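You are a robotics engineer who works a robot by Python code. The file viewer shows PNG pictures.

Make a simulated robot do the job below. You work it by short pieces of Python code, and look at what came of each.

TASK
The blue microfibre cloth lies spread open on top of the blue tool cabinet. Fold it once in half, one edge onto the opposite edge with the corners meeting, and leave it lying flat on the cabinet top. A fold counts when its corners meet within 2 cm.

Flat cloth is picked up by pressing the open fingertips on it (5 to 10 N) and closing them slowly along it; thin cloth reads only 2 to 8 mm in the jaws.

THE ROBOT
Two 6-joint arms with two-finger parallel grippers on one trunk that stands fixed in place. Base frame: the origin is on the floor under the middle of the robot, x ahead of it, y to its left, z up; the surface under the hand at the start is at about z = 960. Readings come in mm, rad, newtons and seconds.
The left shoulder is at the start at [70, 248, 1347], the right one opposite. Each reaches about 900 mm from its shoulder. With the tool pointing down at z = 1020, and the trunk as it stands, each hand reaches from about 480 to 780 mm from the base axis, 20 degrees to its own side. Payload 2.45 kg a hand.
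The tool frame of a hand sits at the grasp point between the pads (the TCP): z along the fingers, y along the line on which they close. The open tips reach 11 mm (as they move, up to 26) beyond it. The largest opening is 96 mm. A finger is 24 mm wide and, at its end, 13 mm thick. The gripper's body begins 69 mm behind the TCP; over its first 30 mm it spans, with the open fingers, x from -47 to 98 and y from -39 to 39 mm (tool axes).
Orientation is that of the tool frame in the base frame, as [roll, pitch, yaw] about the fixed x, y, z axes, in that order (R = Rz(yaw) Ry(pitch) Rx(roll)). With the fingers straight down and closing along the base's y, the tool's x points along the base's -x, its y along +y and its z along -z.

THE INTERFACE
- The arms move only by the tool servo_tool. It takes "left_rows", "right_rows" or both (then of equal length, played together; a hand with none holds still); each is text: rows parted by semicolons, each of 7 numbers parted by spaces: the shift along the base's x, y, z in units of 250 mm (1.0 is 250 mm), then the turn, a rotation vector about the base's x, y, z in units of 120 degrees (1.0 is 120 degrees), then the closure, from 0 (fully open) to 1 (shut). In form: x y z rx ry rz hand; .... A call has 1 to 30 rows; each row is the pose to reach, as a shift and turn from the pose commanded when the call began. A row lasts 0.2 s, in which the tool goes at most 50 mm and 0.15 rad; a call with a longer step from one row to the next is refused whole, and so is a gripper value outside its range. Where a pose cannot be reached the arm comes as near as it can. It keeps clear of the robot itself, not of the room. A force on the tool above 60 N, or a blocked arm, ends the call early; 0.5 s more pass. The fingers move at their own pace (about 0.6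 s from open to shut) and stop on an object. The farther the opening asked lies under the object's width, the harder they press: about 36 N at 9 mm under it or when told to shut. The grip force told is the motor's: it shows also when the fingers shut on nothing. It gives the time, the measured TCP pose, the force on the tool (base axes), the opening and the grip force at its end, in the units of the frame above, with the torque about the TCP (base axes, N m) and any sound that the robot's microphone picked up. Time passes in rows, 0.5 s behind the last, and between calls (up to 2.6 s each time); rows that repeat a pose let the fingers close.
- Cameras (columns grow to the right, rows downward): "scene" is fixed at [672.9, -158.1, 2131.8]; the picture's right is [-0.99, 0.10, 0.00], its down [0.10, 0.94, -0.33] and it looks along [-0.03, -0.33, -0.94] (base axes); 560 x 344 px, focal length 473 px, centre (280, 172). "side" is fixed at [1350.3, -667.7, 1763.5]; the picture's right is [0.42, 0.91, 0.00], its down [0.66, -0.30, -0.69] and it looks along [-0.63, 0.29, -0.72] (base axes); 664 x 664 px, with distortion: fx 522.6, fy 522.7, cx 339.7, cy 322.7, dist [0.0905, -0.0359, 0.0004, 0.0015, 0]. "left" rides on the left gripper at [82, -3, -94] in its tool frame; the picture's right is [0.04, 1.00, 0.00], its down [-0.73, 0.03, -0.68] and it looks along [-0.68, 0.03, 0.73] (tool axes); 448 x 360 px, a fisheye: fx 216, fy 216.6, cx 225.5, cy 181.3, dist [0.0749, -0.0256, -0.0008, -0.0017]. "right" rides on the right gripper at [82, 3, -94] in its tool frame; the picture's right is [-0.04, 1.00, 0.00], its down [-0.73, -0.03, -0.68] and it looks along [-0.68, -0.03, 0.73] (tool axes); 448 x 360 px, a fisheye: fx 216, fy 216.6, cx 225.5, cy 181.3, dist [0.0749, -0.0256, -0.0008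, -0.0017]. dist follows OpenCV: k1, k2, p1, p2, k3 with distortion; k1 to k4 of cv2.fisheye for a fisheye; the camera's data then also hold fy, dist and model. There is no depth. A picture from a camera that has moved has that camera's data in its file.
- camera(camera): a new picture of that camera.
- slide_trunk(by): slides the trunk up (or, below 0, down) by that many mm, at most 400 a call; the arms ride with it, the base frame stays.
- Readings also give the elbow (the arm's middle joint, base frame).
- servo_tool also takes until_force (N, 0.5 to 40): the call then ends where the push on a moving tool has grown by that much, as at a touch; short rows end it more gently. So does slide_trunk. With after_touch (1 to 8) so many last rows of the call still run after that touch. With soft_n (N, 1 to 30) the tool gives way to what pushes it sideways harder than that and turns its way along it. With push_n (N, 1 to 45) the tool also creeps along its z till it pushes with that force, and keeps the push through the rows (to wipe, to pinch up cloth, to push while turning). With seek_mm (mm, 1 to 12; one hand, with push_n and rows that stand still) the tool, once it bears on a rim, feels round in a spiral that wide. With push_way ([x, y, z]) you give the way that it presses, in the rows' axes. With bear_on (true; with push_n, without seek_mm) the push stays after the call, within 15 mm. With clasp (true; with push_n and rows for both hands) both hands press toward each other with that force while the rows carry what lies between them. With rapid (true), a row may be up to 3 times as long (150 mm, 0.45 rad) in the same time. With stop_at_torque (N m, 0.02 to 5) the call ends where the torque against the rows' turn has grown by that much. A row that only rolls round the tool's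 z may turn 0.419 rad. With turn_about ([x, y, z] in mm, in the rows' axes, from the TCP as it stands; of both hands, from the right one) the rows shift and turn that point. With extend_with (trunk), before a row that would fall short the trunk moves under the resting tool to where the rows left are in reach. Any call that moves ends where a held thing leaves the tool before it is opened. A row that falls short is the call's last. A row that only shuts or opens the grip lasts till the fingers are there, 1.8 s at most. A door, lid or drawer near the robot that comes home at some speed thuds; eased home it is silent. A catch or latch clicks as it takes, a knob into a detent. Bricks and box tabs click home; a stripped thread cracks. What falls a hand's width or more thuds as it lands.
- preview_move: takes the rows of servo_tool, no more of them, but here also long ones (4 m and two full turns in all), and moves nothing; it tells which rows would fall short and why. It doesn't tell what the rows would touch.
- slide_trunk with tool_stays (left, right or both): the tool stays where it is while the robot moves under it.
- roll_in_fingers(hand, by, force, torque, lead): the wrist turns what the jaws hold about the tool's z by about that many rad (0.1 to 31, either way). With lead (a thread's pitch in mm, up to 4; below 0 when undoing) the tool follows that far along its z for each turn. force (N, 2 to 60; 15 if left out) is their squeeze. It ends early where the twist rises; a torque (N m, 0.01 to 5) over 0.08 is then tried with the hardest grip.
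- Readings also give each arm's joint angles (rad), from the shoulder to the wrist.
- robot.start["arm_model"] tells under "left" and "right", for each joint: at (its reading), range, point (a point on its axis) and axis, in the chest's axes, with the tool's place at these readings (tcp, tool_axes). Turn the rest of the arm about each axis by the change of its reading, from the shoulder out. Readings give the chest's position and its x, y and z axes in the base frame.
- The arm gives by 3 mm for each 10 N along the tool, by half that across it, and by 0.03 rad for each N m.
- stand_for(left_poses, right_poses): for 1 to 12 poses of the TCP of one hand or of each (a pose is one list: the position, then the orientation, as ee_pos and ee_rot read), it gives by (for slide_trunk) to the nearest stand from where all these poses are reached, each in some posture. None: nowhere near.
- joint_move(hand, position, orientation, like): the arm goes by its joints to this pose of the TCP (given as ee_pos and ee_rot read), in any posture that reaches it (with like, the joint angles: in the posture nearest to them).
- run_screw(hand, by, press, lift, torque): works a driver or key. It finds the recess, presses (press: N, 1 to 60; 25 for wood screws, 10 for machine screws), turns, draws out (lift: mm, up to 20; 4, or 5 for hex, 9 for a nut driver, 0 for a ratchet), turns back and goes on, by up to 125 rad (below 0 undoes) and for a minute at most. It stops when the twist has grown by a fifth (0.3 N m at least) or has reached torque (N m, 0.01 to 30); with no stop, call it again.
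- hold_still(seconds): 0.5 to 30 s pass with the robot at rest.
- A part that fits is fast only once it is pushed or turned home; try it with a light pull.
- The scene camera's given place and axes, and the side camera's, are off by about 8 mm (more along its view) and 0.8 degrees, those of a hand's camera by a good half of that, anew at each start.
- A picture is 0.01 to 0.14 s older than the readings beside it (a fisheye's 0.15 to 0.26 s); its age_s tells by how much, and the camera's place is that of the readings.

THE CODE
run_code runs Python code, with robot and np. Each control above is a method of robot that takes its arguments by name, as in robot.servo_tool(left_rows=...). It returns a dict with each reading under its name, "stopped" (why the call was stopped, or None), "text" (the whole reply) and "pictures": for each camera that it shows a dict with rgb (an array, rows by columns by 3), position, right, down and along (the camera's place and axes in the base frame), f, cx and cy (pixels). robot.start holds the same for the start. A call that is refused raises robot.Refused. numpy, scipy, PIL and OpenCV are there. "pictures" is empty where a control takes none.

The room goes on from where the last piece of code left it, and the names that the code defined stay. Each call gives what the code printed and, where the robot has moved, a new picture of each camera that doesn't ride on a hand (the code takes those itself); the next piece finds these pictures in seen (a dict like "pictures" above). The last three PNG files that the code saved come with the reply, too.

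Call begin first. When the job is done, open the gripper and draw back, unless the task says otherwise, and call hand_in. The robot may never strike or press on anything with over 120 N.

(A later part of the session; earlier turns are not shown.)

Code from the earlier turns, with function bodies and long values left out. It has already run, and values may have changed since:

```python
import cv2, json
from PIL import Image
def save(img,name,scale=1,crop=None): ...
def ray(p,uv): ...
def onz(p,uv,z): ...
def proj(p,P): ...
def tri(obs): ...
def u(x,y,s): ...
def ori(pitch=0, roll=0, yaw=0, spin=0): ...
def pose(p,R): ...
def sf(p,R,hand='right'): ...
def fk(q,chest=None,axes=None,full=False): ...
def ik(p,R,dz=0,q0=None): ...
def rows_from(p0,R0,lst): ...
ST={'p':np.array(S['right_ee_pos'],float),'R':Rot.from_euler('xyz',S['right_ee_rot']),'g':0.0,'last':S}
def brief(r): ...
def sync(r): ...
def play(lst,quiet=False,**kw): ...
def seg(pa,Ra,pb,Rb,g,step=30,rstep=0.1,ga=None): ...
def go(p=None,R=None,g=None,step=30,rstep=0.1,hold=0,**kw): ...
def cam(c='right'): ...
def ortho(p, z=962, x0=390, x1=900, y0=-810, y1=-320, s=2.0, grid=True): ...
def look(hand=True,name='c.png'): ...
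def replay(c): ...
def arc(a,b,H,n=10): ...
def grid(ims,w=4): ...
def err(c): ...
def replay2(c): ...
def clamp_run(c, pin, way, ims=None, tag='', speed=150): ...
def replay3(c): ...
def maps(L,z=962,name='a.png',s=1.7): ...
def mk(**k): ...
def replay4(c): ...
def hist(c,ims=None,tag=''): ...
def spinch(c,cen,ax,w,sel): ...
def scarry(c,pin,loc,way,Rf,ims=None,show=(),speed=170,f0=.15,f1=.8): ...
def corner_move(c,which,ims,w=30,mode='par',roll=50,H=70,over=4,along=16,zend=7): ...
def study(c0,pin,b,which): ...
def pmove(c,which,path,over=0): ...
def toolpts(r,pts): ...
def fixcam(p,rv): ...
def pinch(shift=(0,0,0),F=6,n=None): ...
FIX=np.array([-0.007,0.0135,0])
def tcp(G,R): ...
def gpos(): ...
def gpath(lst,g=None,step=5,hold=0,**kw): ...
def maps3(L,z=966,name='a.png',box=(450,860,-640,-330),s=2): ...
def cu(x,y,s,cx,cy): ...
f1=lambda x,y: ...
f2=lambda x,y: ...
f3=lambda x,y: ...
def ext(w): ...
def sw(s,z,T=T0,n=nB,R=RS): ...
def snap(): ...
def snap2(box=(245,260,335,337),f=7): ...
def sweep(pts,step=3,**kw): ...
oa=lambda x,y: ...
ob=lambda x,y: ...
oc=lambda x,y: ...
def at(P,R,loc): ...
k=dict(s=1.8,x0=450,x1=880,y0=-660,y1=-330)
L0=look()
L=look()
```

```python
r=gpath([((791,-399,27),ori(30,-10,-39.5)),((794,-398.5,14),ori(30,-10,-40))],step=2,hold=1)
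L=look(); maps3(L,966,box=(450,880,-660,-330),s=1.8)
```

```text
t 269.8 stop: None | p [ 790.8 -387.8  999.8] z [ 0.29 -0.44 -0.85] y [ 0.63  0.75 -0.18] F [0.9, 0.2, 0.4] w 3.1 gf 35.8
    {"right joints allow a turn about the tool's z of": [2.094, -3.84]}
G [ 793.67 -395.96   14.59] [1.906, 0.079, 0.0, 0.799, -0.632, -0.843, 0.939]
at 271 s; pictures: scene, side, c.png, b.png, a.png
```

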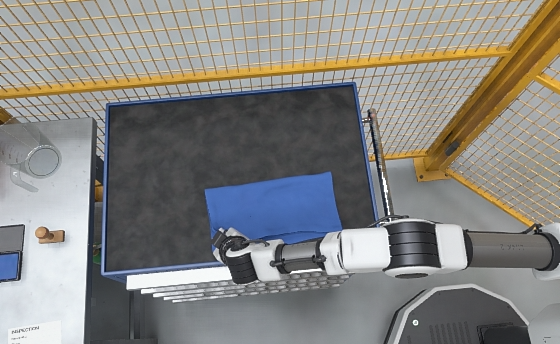

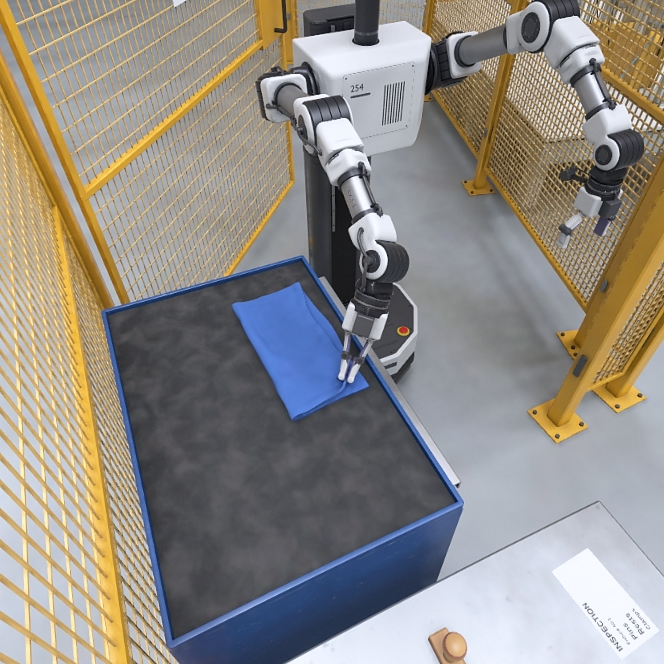

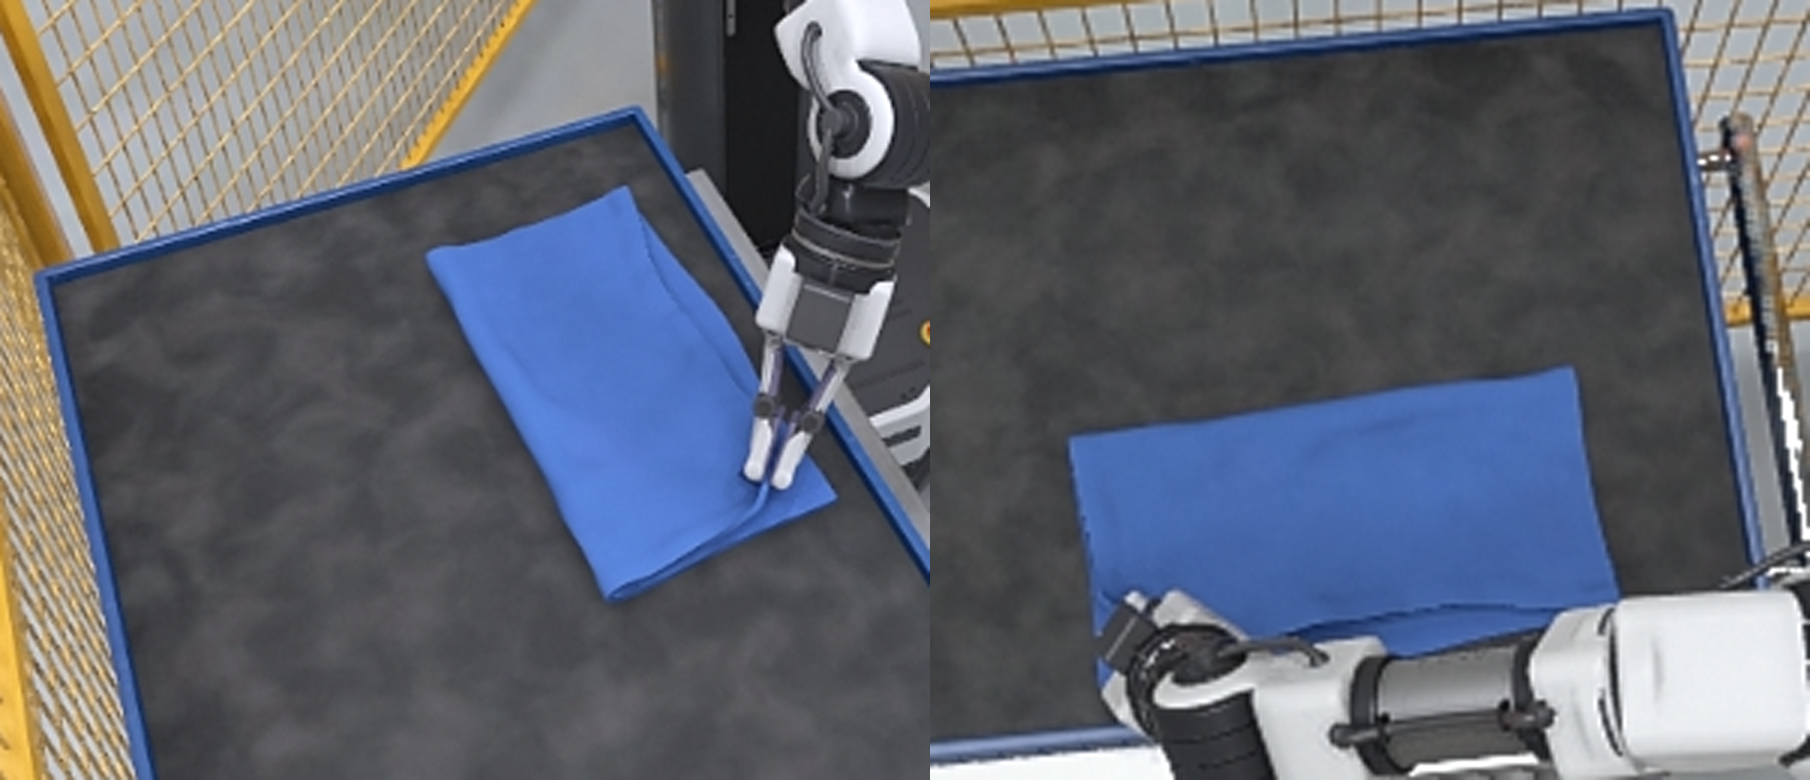

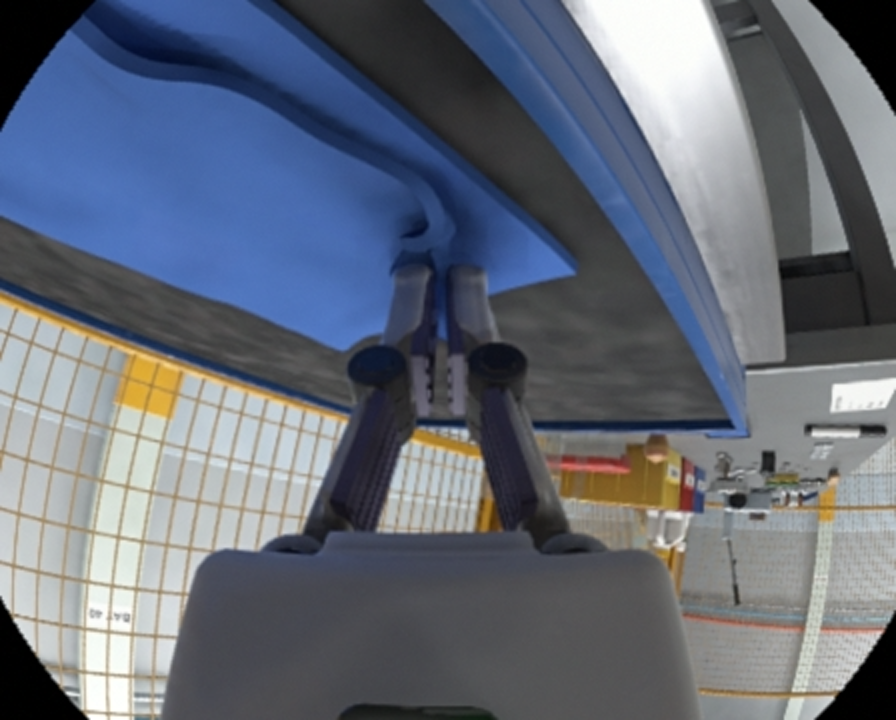

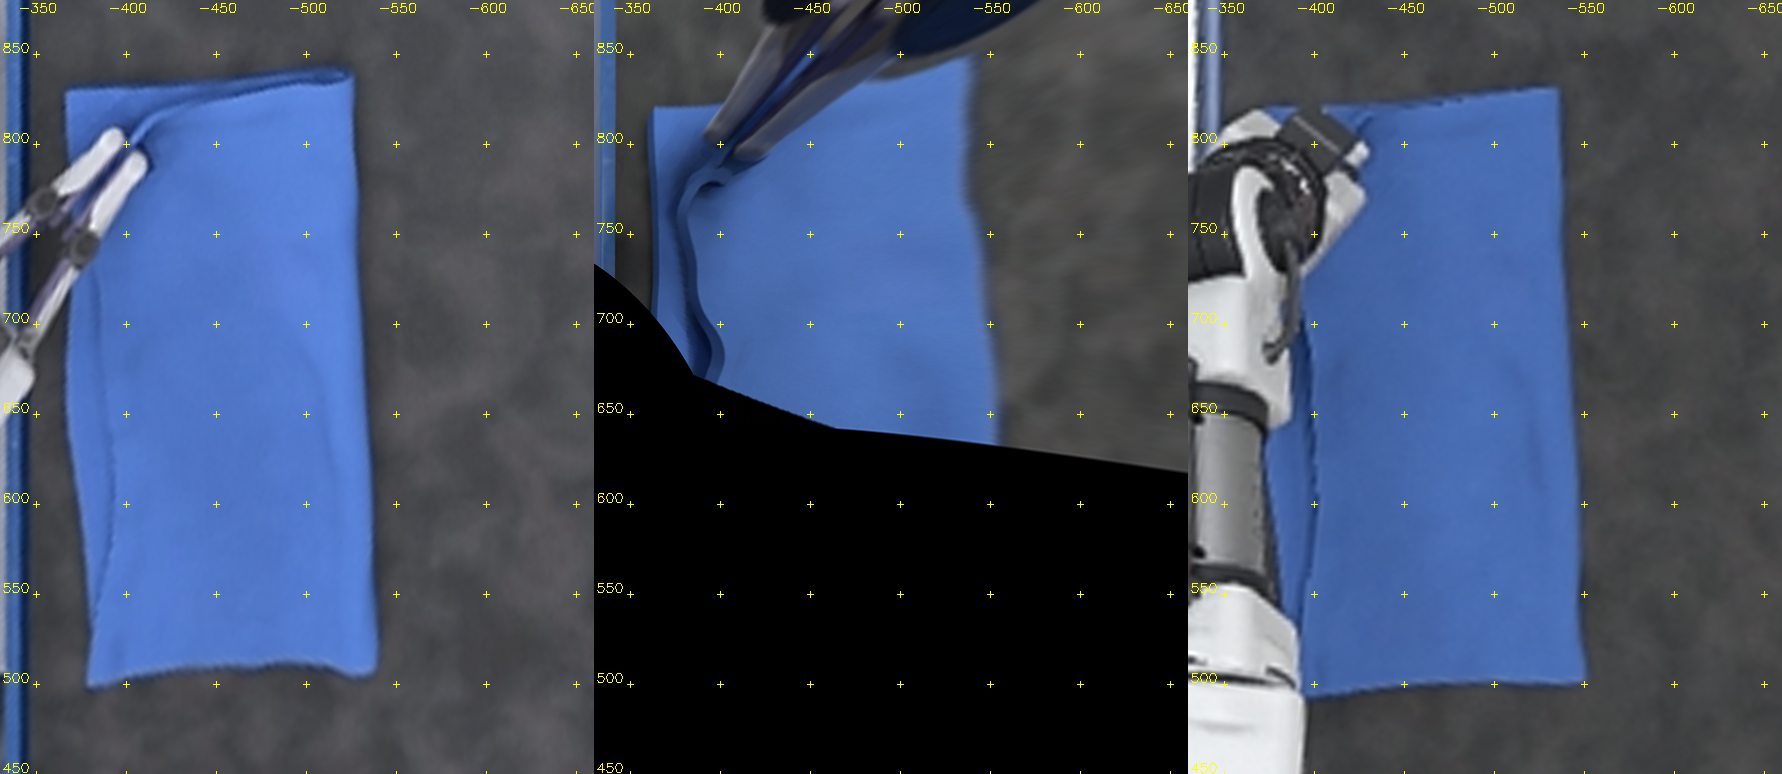

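```python
r=gpath([((796.5,-398.5,14.5),ori(30,-10,-40))],step=1.5,hold=1)
def padloc(w): return np.array([6,-w/2,ext(w)-0.6])
def snapA():
    a=cam('side');h=cam()
    A=cv2.resize(a['rgb'][335:425,305:395],None,fx=6,fy=6,interpolation=cv2.INTER_CUBIC)
    B=cv2.resize(h['rgb'][40:220,130:370],None,fx=3,fy=3,interpolation=cv2.INTER_CUBIC)
    return np.hstack([A,B])
S=[snapA()]
P0=ST['p']+ST['R'].apply(padloc(4)); print('P0',P0)
nA=np.array([0.66,0.75,0])
def padpose(s,z,w,R,P=None,n=None):
    P=P0 if P is None else P; n=nA if n is None else n
    q=np.array([P[0],P[1],z])+n*s
    return q-R.apply(padloc(w))
steps=[(0.5,976,11,-9),(1.5,976,16,-7),(2.5,976,21,-5),(3.5,976.5,26,-3),(4.5,976.5,31,-1.5)]
l=[];gprev=1.0
for s_,z,w,ro in steps:
    R=ori(30,ro,-41);q=padpose(s_,z,w,R)
    l+=[(q,R,gprev),(q,R,1-w/96),(q,R,1-w/96)];gprev=1-w/96
pv=robot.preview_move(right_rows=rows_from(ST['p'],ST['R'],l));print(pv['text'][:400])
r=play(l); print(toolpts(r,padloc(31)))
S.append(snapA())
L=look(); Image.fromarray(np.vstack(S)).save('a.png')
```

```text
t 274.4 stop: None | p [ 792.1 -388.7 1001.3] z [ 0.29 -0.44 -0.85] y [ 0.63  0.75 -0.18] F [-0.6, 0.2, 0.1] w 3.1 gf 35.9
    {"right joints allow a turn about the tool's z of": [2.094, -3.84]}
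G [ 794.94 -396.82   16.07] [1.901, 0.079, 0.0, 0.782, -0.625, -0.852, 0.929]
P0 [ 795.23 -400.    975.87]
every row is in reach
t 278.8 stop: None | p [ 802.7 -377.4 1001.5] z [ 0.36 -0.35 -0.86] y [ 0.65  0.76 -0.03] F [0.5, -0.8, -0.7] w 31.0 gf 0.1
Traceback (most recent call last):
  File "code75", line 21, in <module>
    r=play(l); print(toolpts(r,padloc(31)))
  File "code6", line 22, in play
    if not quiet: brief(r)
                  ~~~~~^^^
  File "code6", line 6, in brief
    ex={k:v for k,v in r.items() if k not in S and k not in('pictures',)}
                                    ^^^^^^^^^^
ValueError: The truth value of an array with more than one element is ambiguous. Use a.any() or a.all()
at 279 s; pictures: scene, side
```

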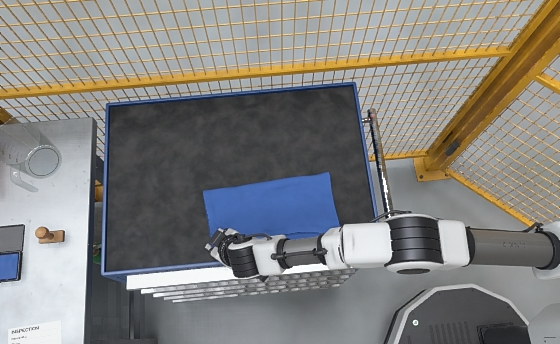

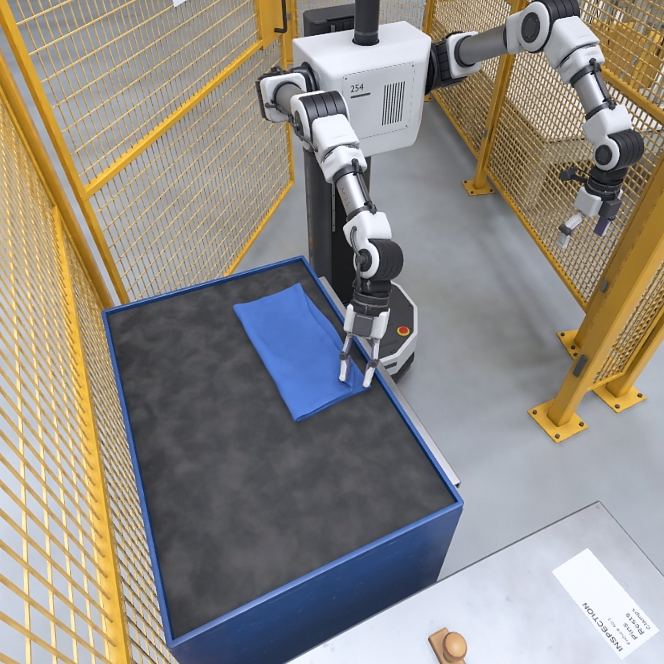

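```python
SN=S; S=robot.start
r=ST['last'];print(toolpts(r,padloc(31)),ST['p'],ST['g'])
SN.append(snapA())
L=look(); Image.fromarray(np.vstack(SN)).save('a.png')
maps3(L,966,name='c.png',box=(450,880,-660,-330),s=1.8)
```

```text
[ 797.69 -394.51  977.31] [ 803.26 -379.64 1000.77] 0.6770833333333333
at 279 s; pictures: b.png, a.png, c.png
```

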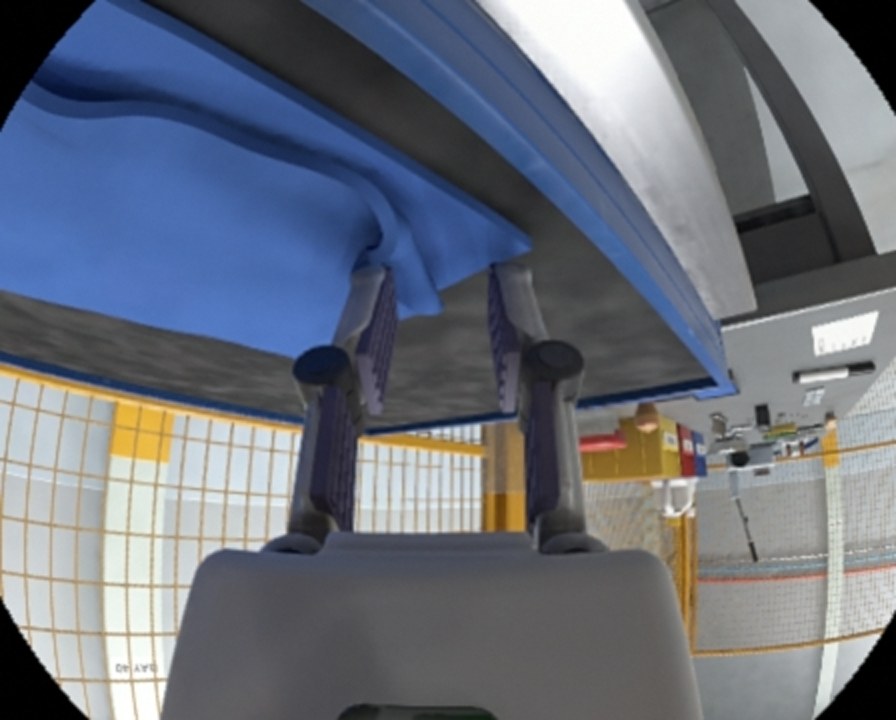

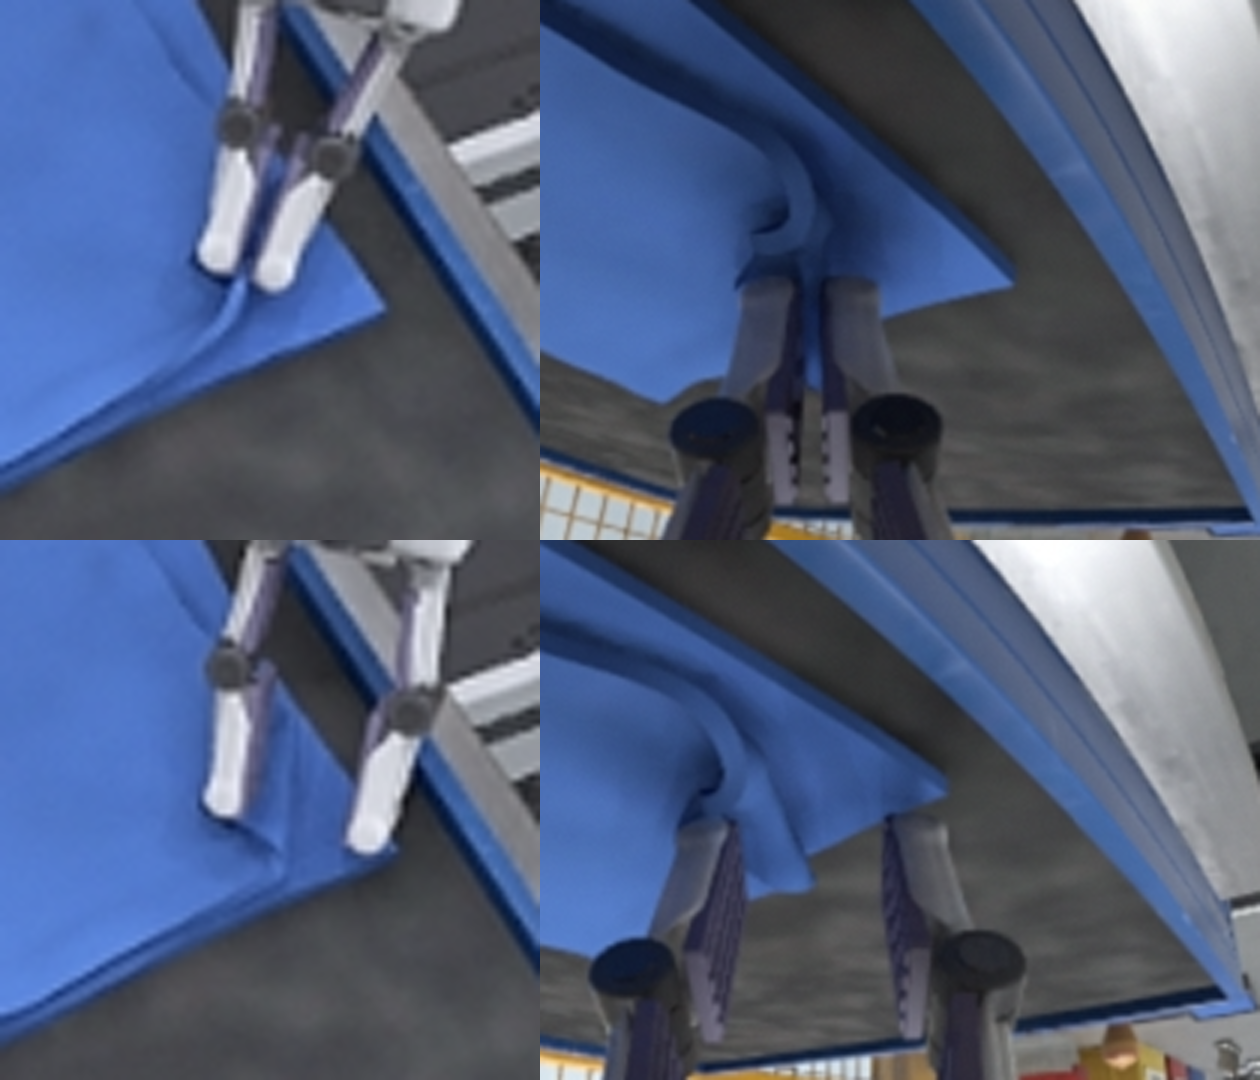

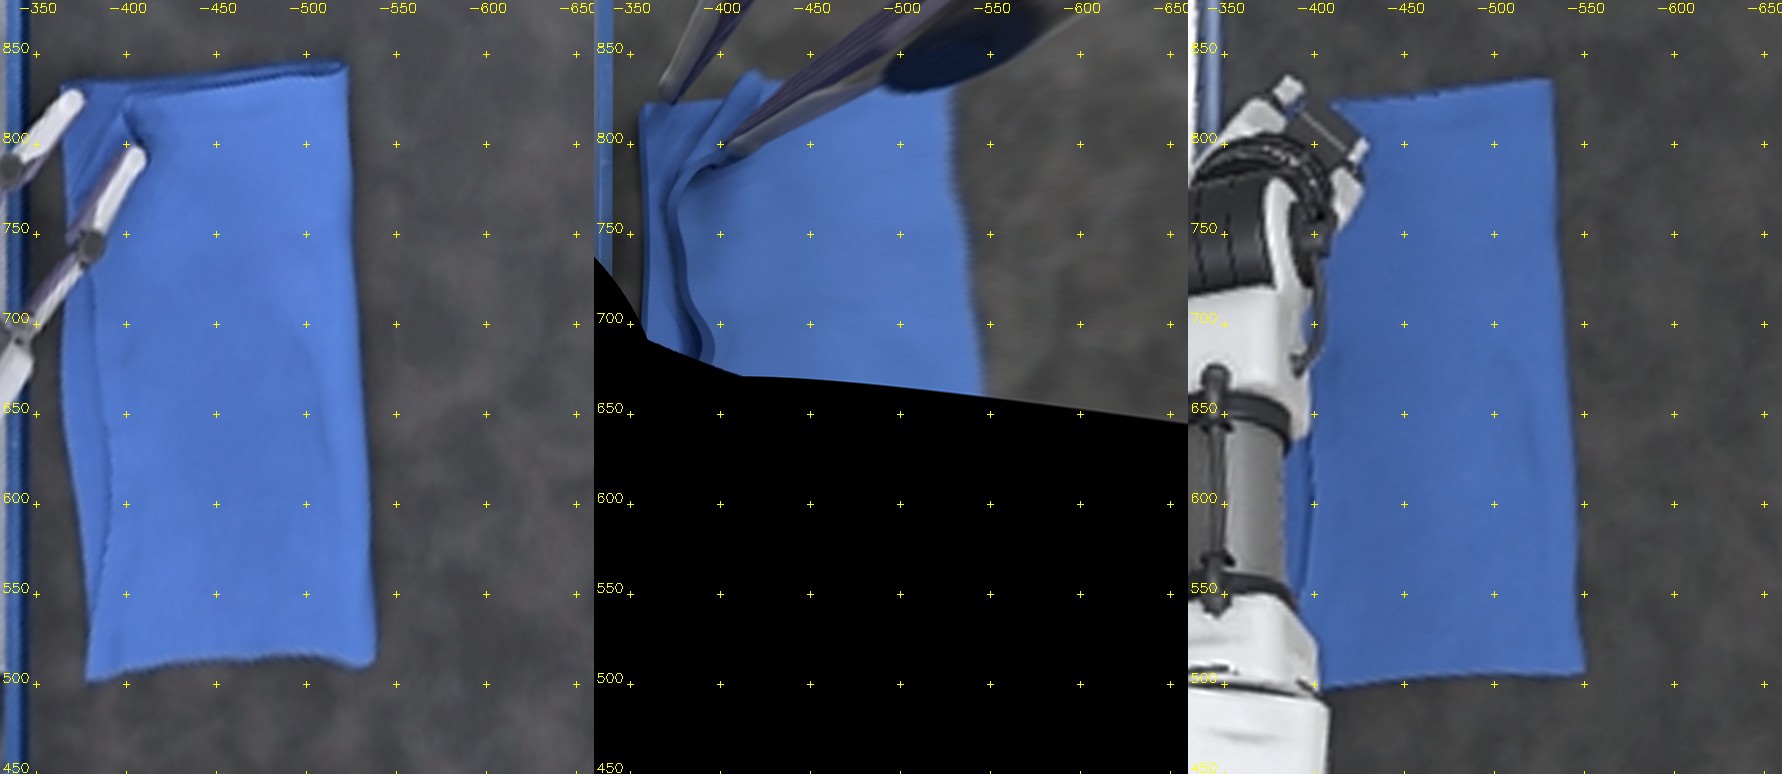

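```python
SN=[]
steps=[(4.5,978.5,31,-1.5),(4.5,980,31,-1.5),(4.5,980,37,0),(4.5,980,43,1),(4.5,980,49,2),(4.5,980,55,2)]
l=[];gprev=ST['g']
for s_,z,w,ro in steps:
    R=ori(30,ro,-41);q=padpose(s_,z,w,R)
    l+=[(q,R,gprev),(q,R,1-w/96),(q,R,1-w/96)];gprev=1-w/96
pv=robot.preview_move(right_rows=rows_from(ST['p'],ST['R'],l));print(pv['text'][:400])
if 'every row' in pv['text']:
    r=play(l); print(toolpts(r,padloc(55)))
SN.append(snapA())
L=look(); Image.fromarray(np.vstack(SN)).save('a.png')
maps3(L,966,name='c.png',box=(450,880,-660,-330),s=1.8)
```

```text
every row is in reach
t 283.3 stop: None | p [ 810.6 -370.2 1003.6] z [ 0.4  -0.3  -0.86] y [0.65 0.76 0.04] F [-0.5, 0.6, -0.6] w 55.1 gf 0.0
    {'left_mean force': [-0.1, -0.12, -0.02], 'right_mean force': [-0.25, -0.23, -0.3], "right joints allow a turn about the tool's z of": [2.094, -3.84]}
[ 797.82 -394.32  980.2 ]
at 283 s; pictures: scene, side, b.png, a.png, c.png
```

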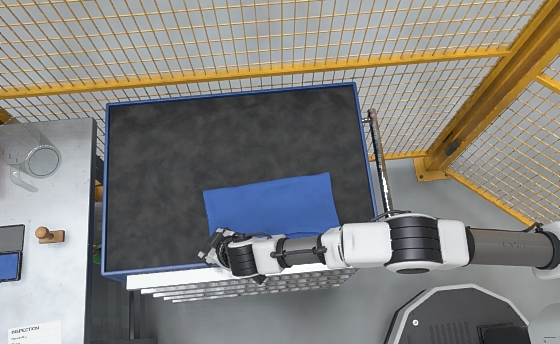

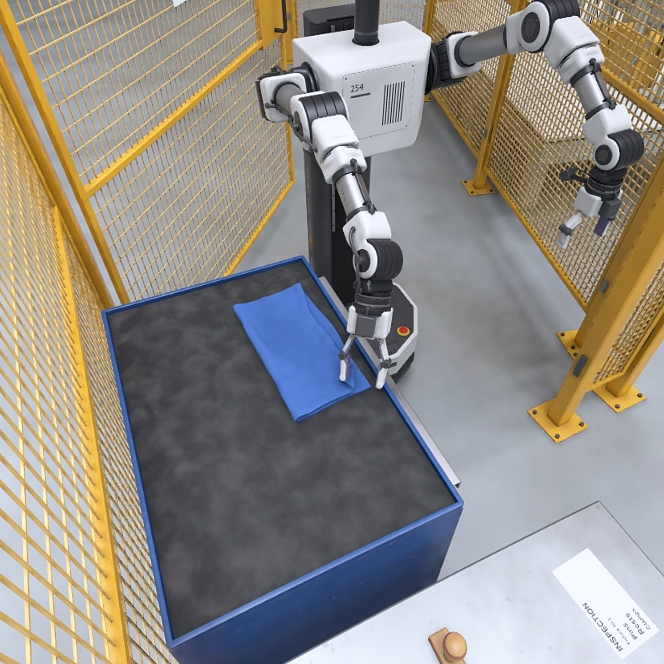

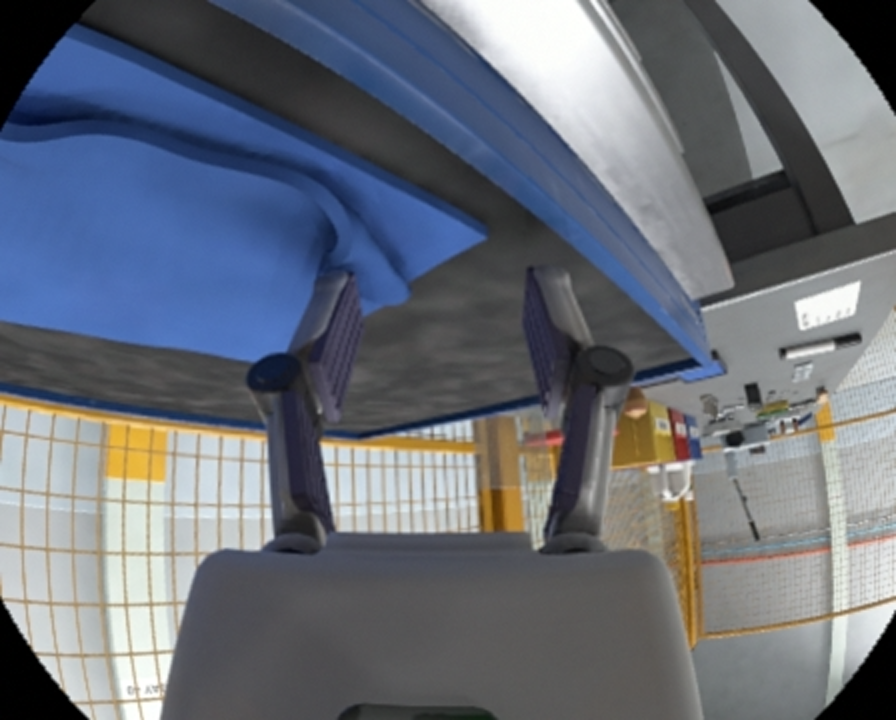

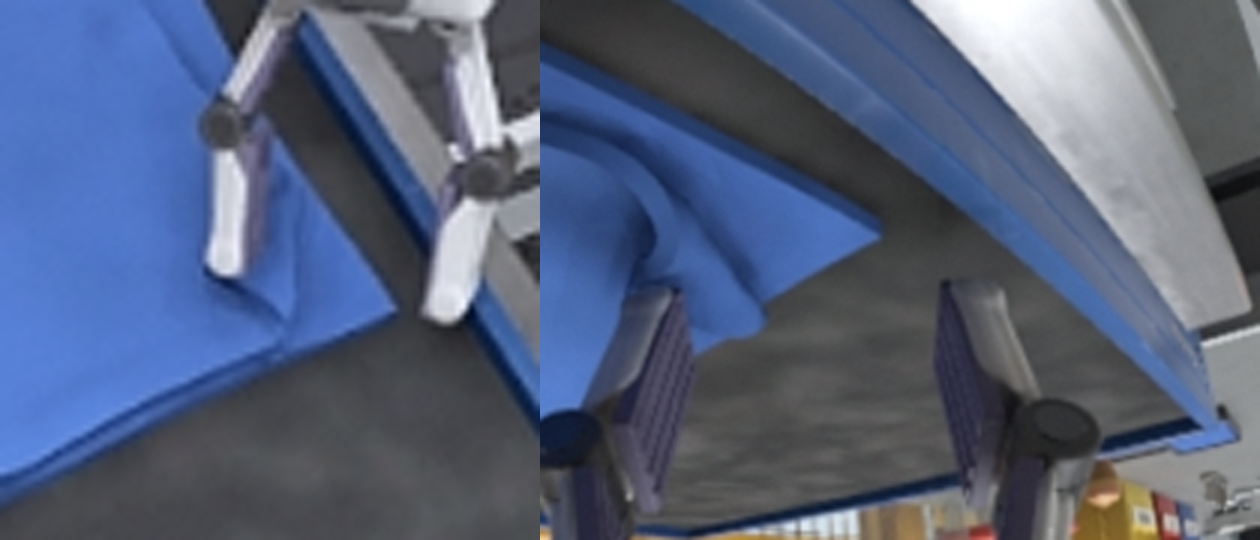

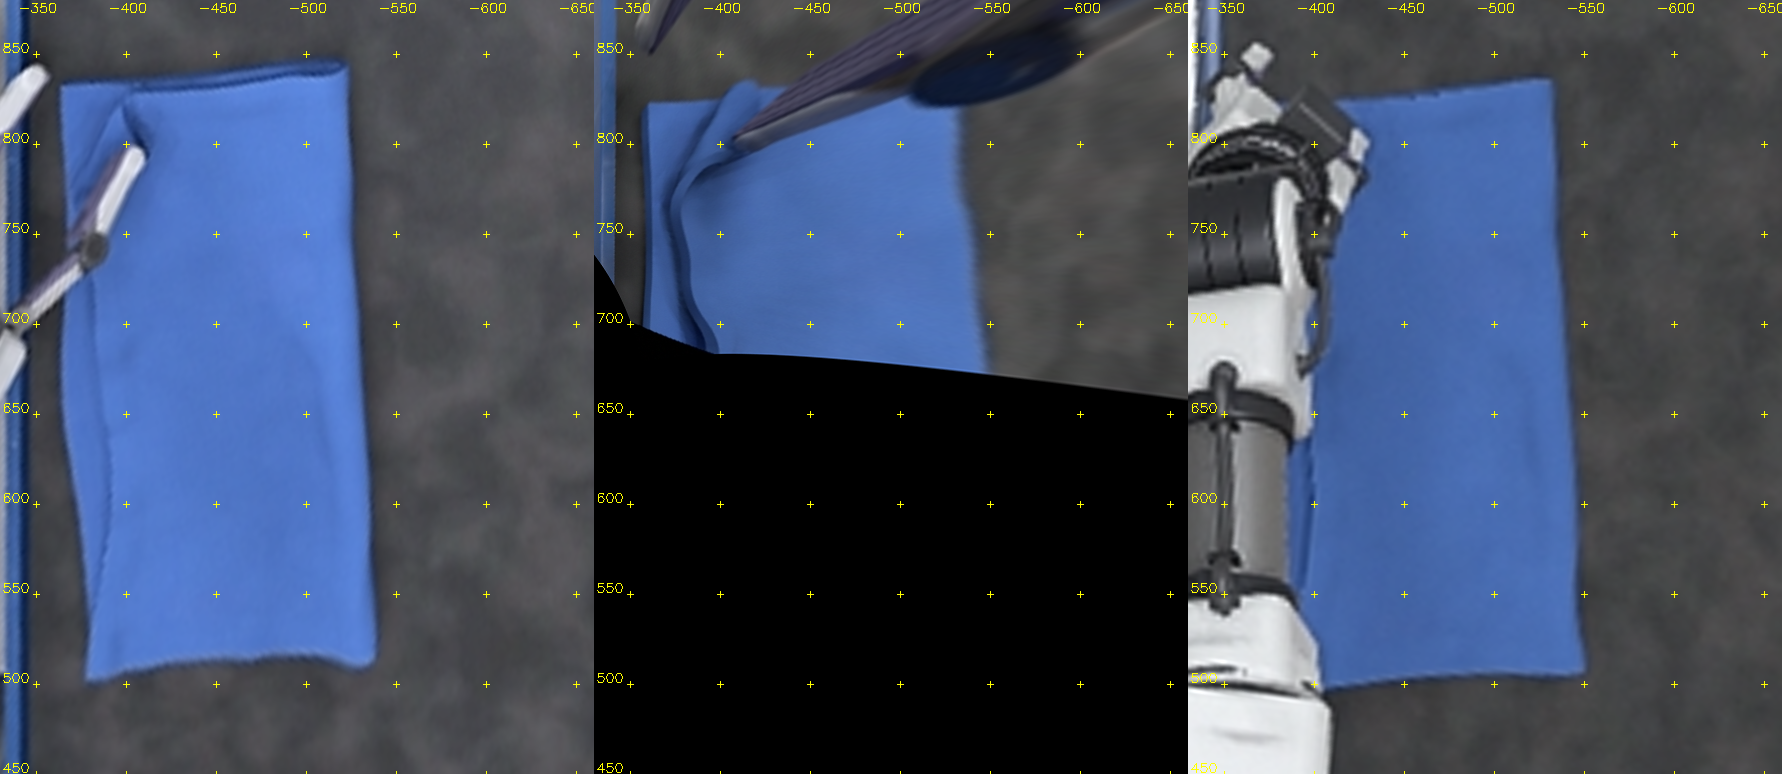

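```python
RSA=ori(30,2,-41);WA=55
def padgo(pts,step=2,P=None,n=None,R=None,w=None):
    R=RSA if R is None else R; w=WA if w is None else w
    l=[];p=ST['p'];Rp=ST['R']
    for s_,z in pts:
        q=padpose(s_,z,w,R,P,n);l+=seg(p,Rp,q,R,1-w/96,step,0.05);p=q;Rp=R
    l+=[l[-1]]
    pv=robot.preview_move(right_rows=rows_from(ST['p'],ST['R'],l[-30:]))
    if 'every row' not in pv['text']: print(pv['text']);return snapA()
    r=play(l,quiet=True);print(toolpts(r,padloc(w)),r['right_wrist_force'],r['stopped']);return snapA()
SN=[padgo([(4.5,985)]),padgo([(4.5,991)]),padgo([(0,1002)])]
Image.fromarray(np.vstack(SN)).save('a.png')
```

```text
[ 797.32 -394.12  984.9 ] [0.2, -0.5, 0.1] None
[ 799.32 -393.42  991.  ] [-0.2, -0.6, 0.1] None
[ 796.52 -397.72 1002.8 ] [-0.1, -0.8, -0.7] None
at 287 s; pictures: scene, side, a.png
```

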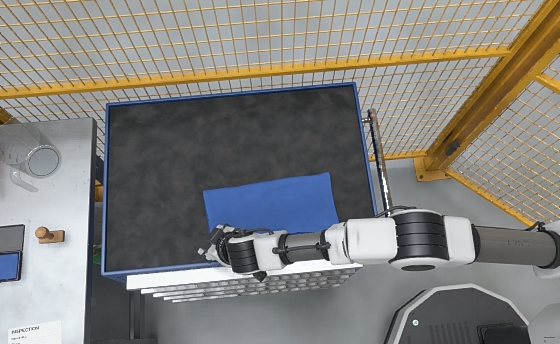

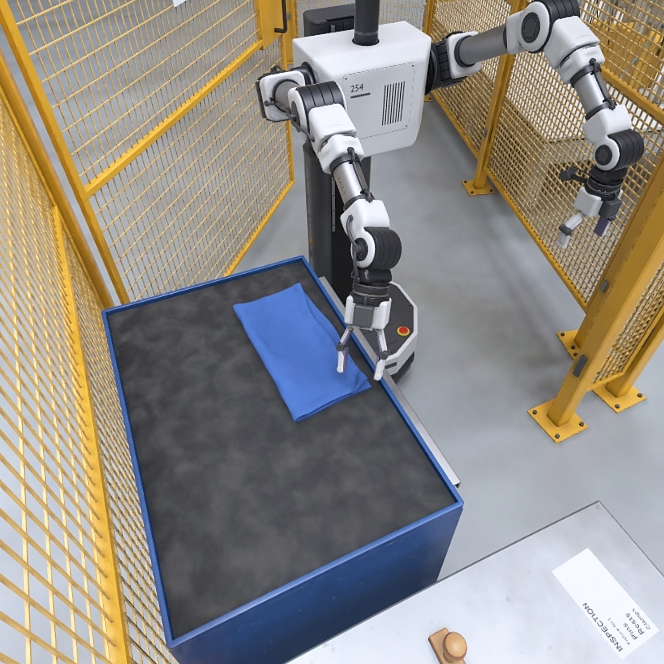

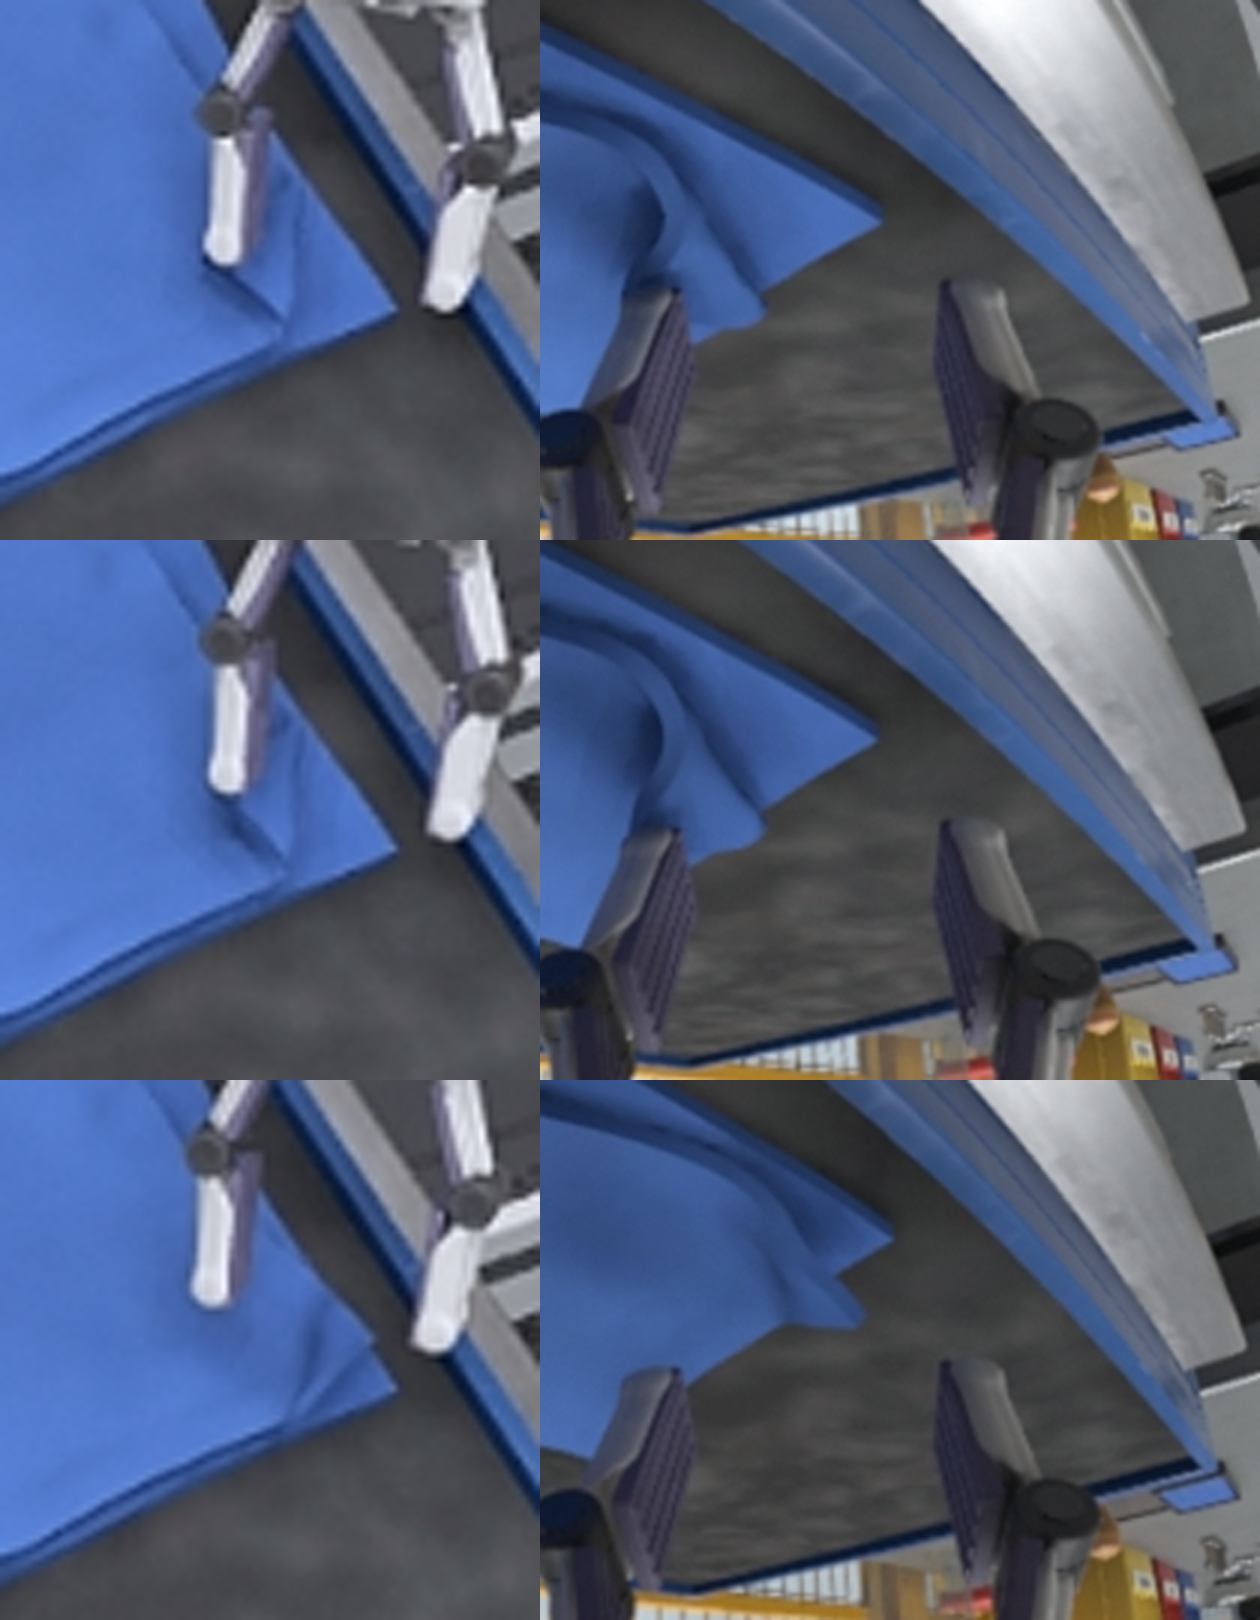

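```python
r=go(ST['p']+[-15,0,35],step=8,hold=3)
L=look(); save(snapA(),'a.png',1)
maps3(L,966,name='c.png',box=(450,880,-660,-330),s=1.8)
```

```text
t 288.6 stop: None | p [ 791.5 -374.4 1061.3] z [ 0.4  -0.3  -0.86] y [0.65 0.76 0.04] F [0.4, -0.2, 0.3] w 55.1 gf 0.0
    {'left_mean force': [0.38, 0.21, -0.3], 'right_mean force': [-0.61, -0.08, 0.32], "right joints allow a turn about the tool's z of": [2.094, -3.84]}
at 289 s; pictures: scene, side, b.png, a.png, c.png
```

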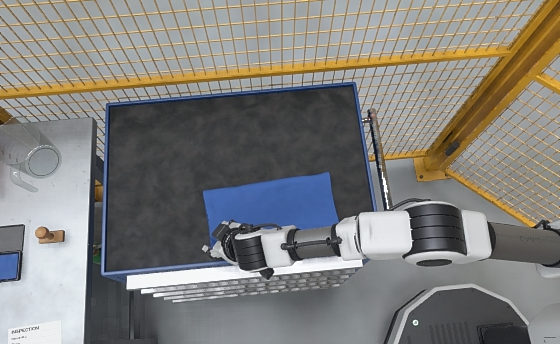

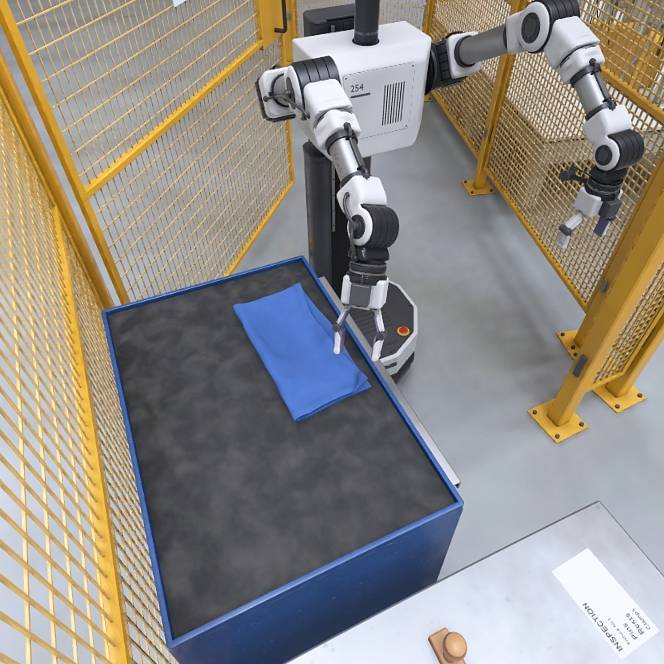

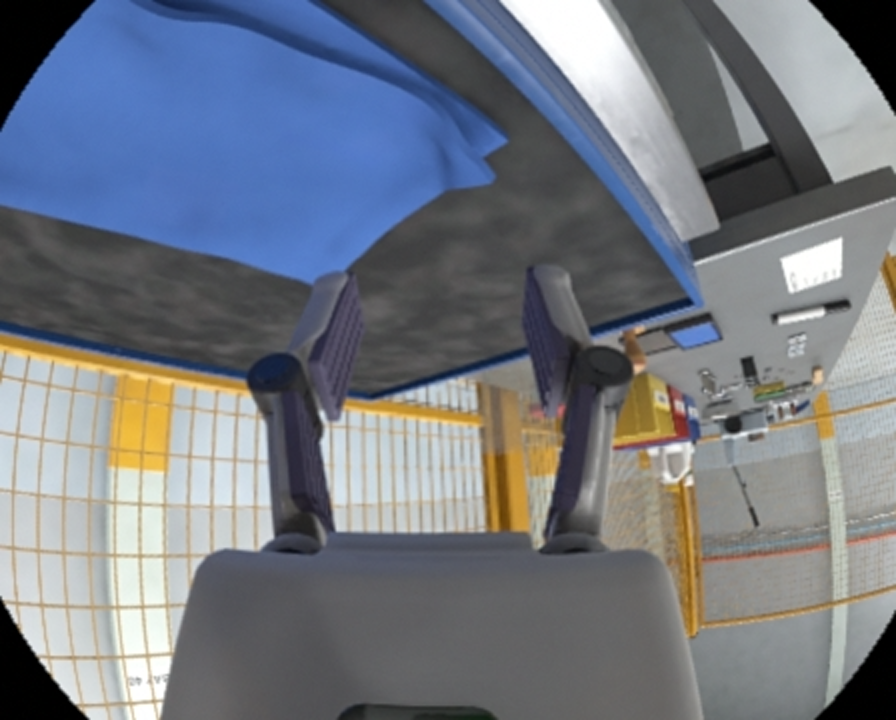

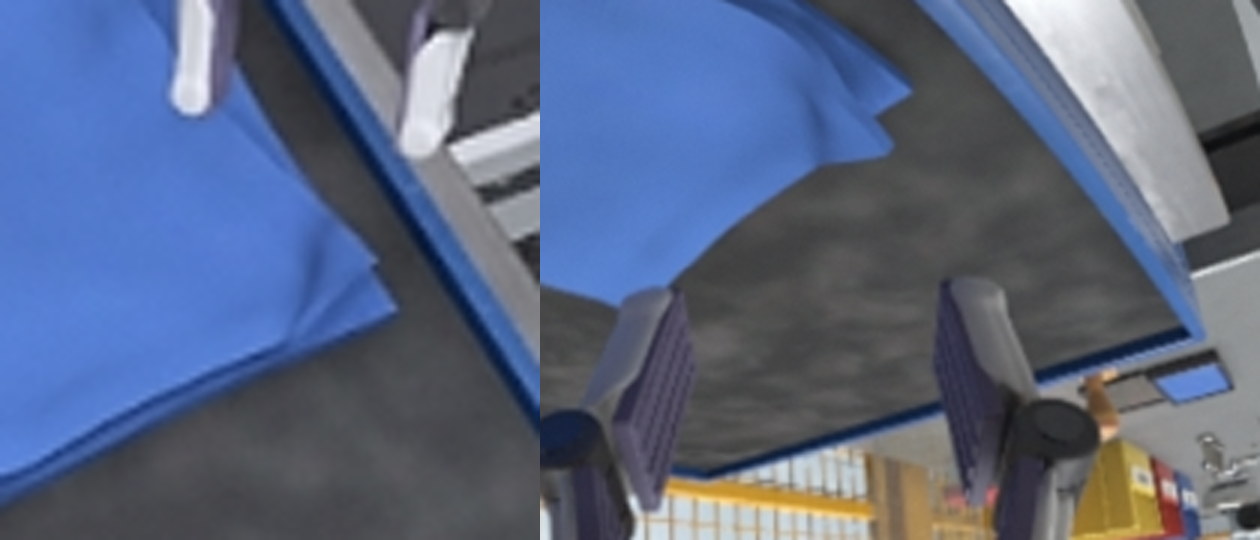

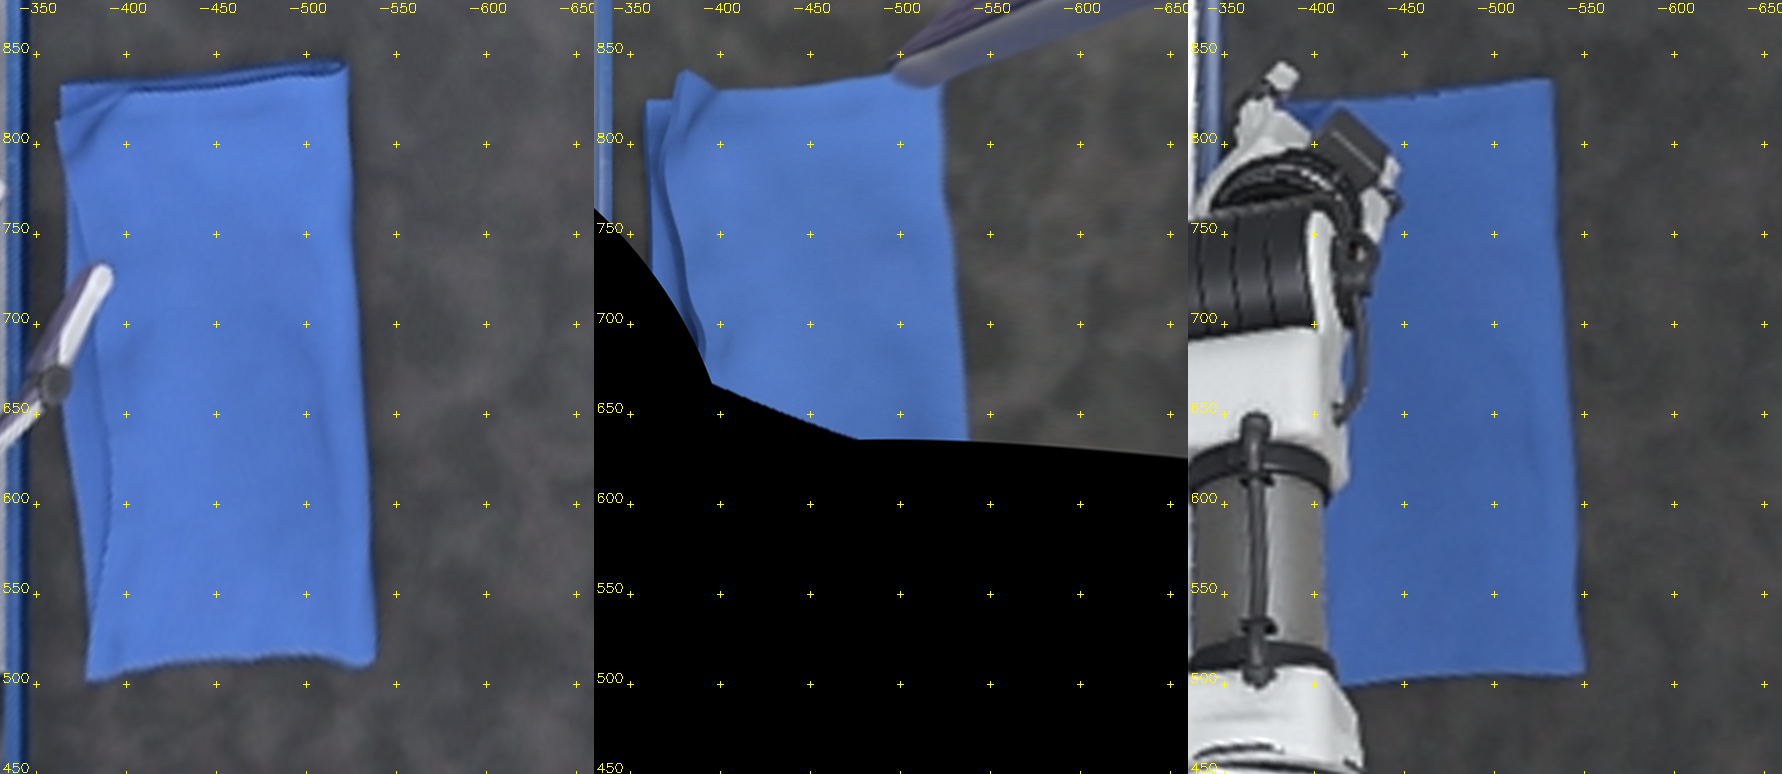

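```python
h=fixcam(L['right'],FIX)
tA=tri([(L['side'],(367.0,378.7)),(h,(248,88.5))]); bA=tri([(L['side'],(370.7,386.3)),(h,(253.3,70))])
print(tA,bA)
save(L['right']['rgb'],'b.png',8,crop=(190,30,290,120))
save(L['side']['rgb'],'a.png',14,crop=(335,355,385,405))
```

```text
(array([ 824.13, -367.84,  981.36]), [0.4, 0.4]) (array([ 828.86, -362.04,  960.39]), [0.1, 0.1])
at 289 s; pictures: b.png, a.png
```

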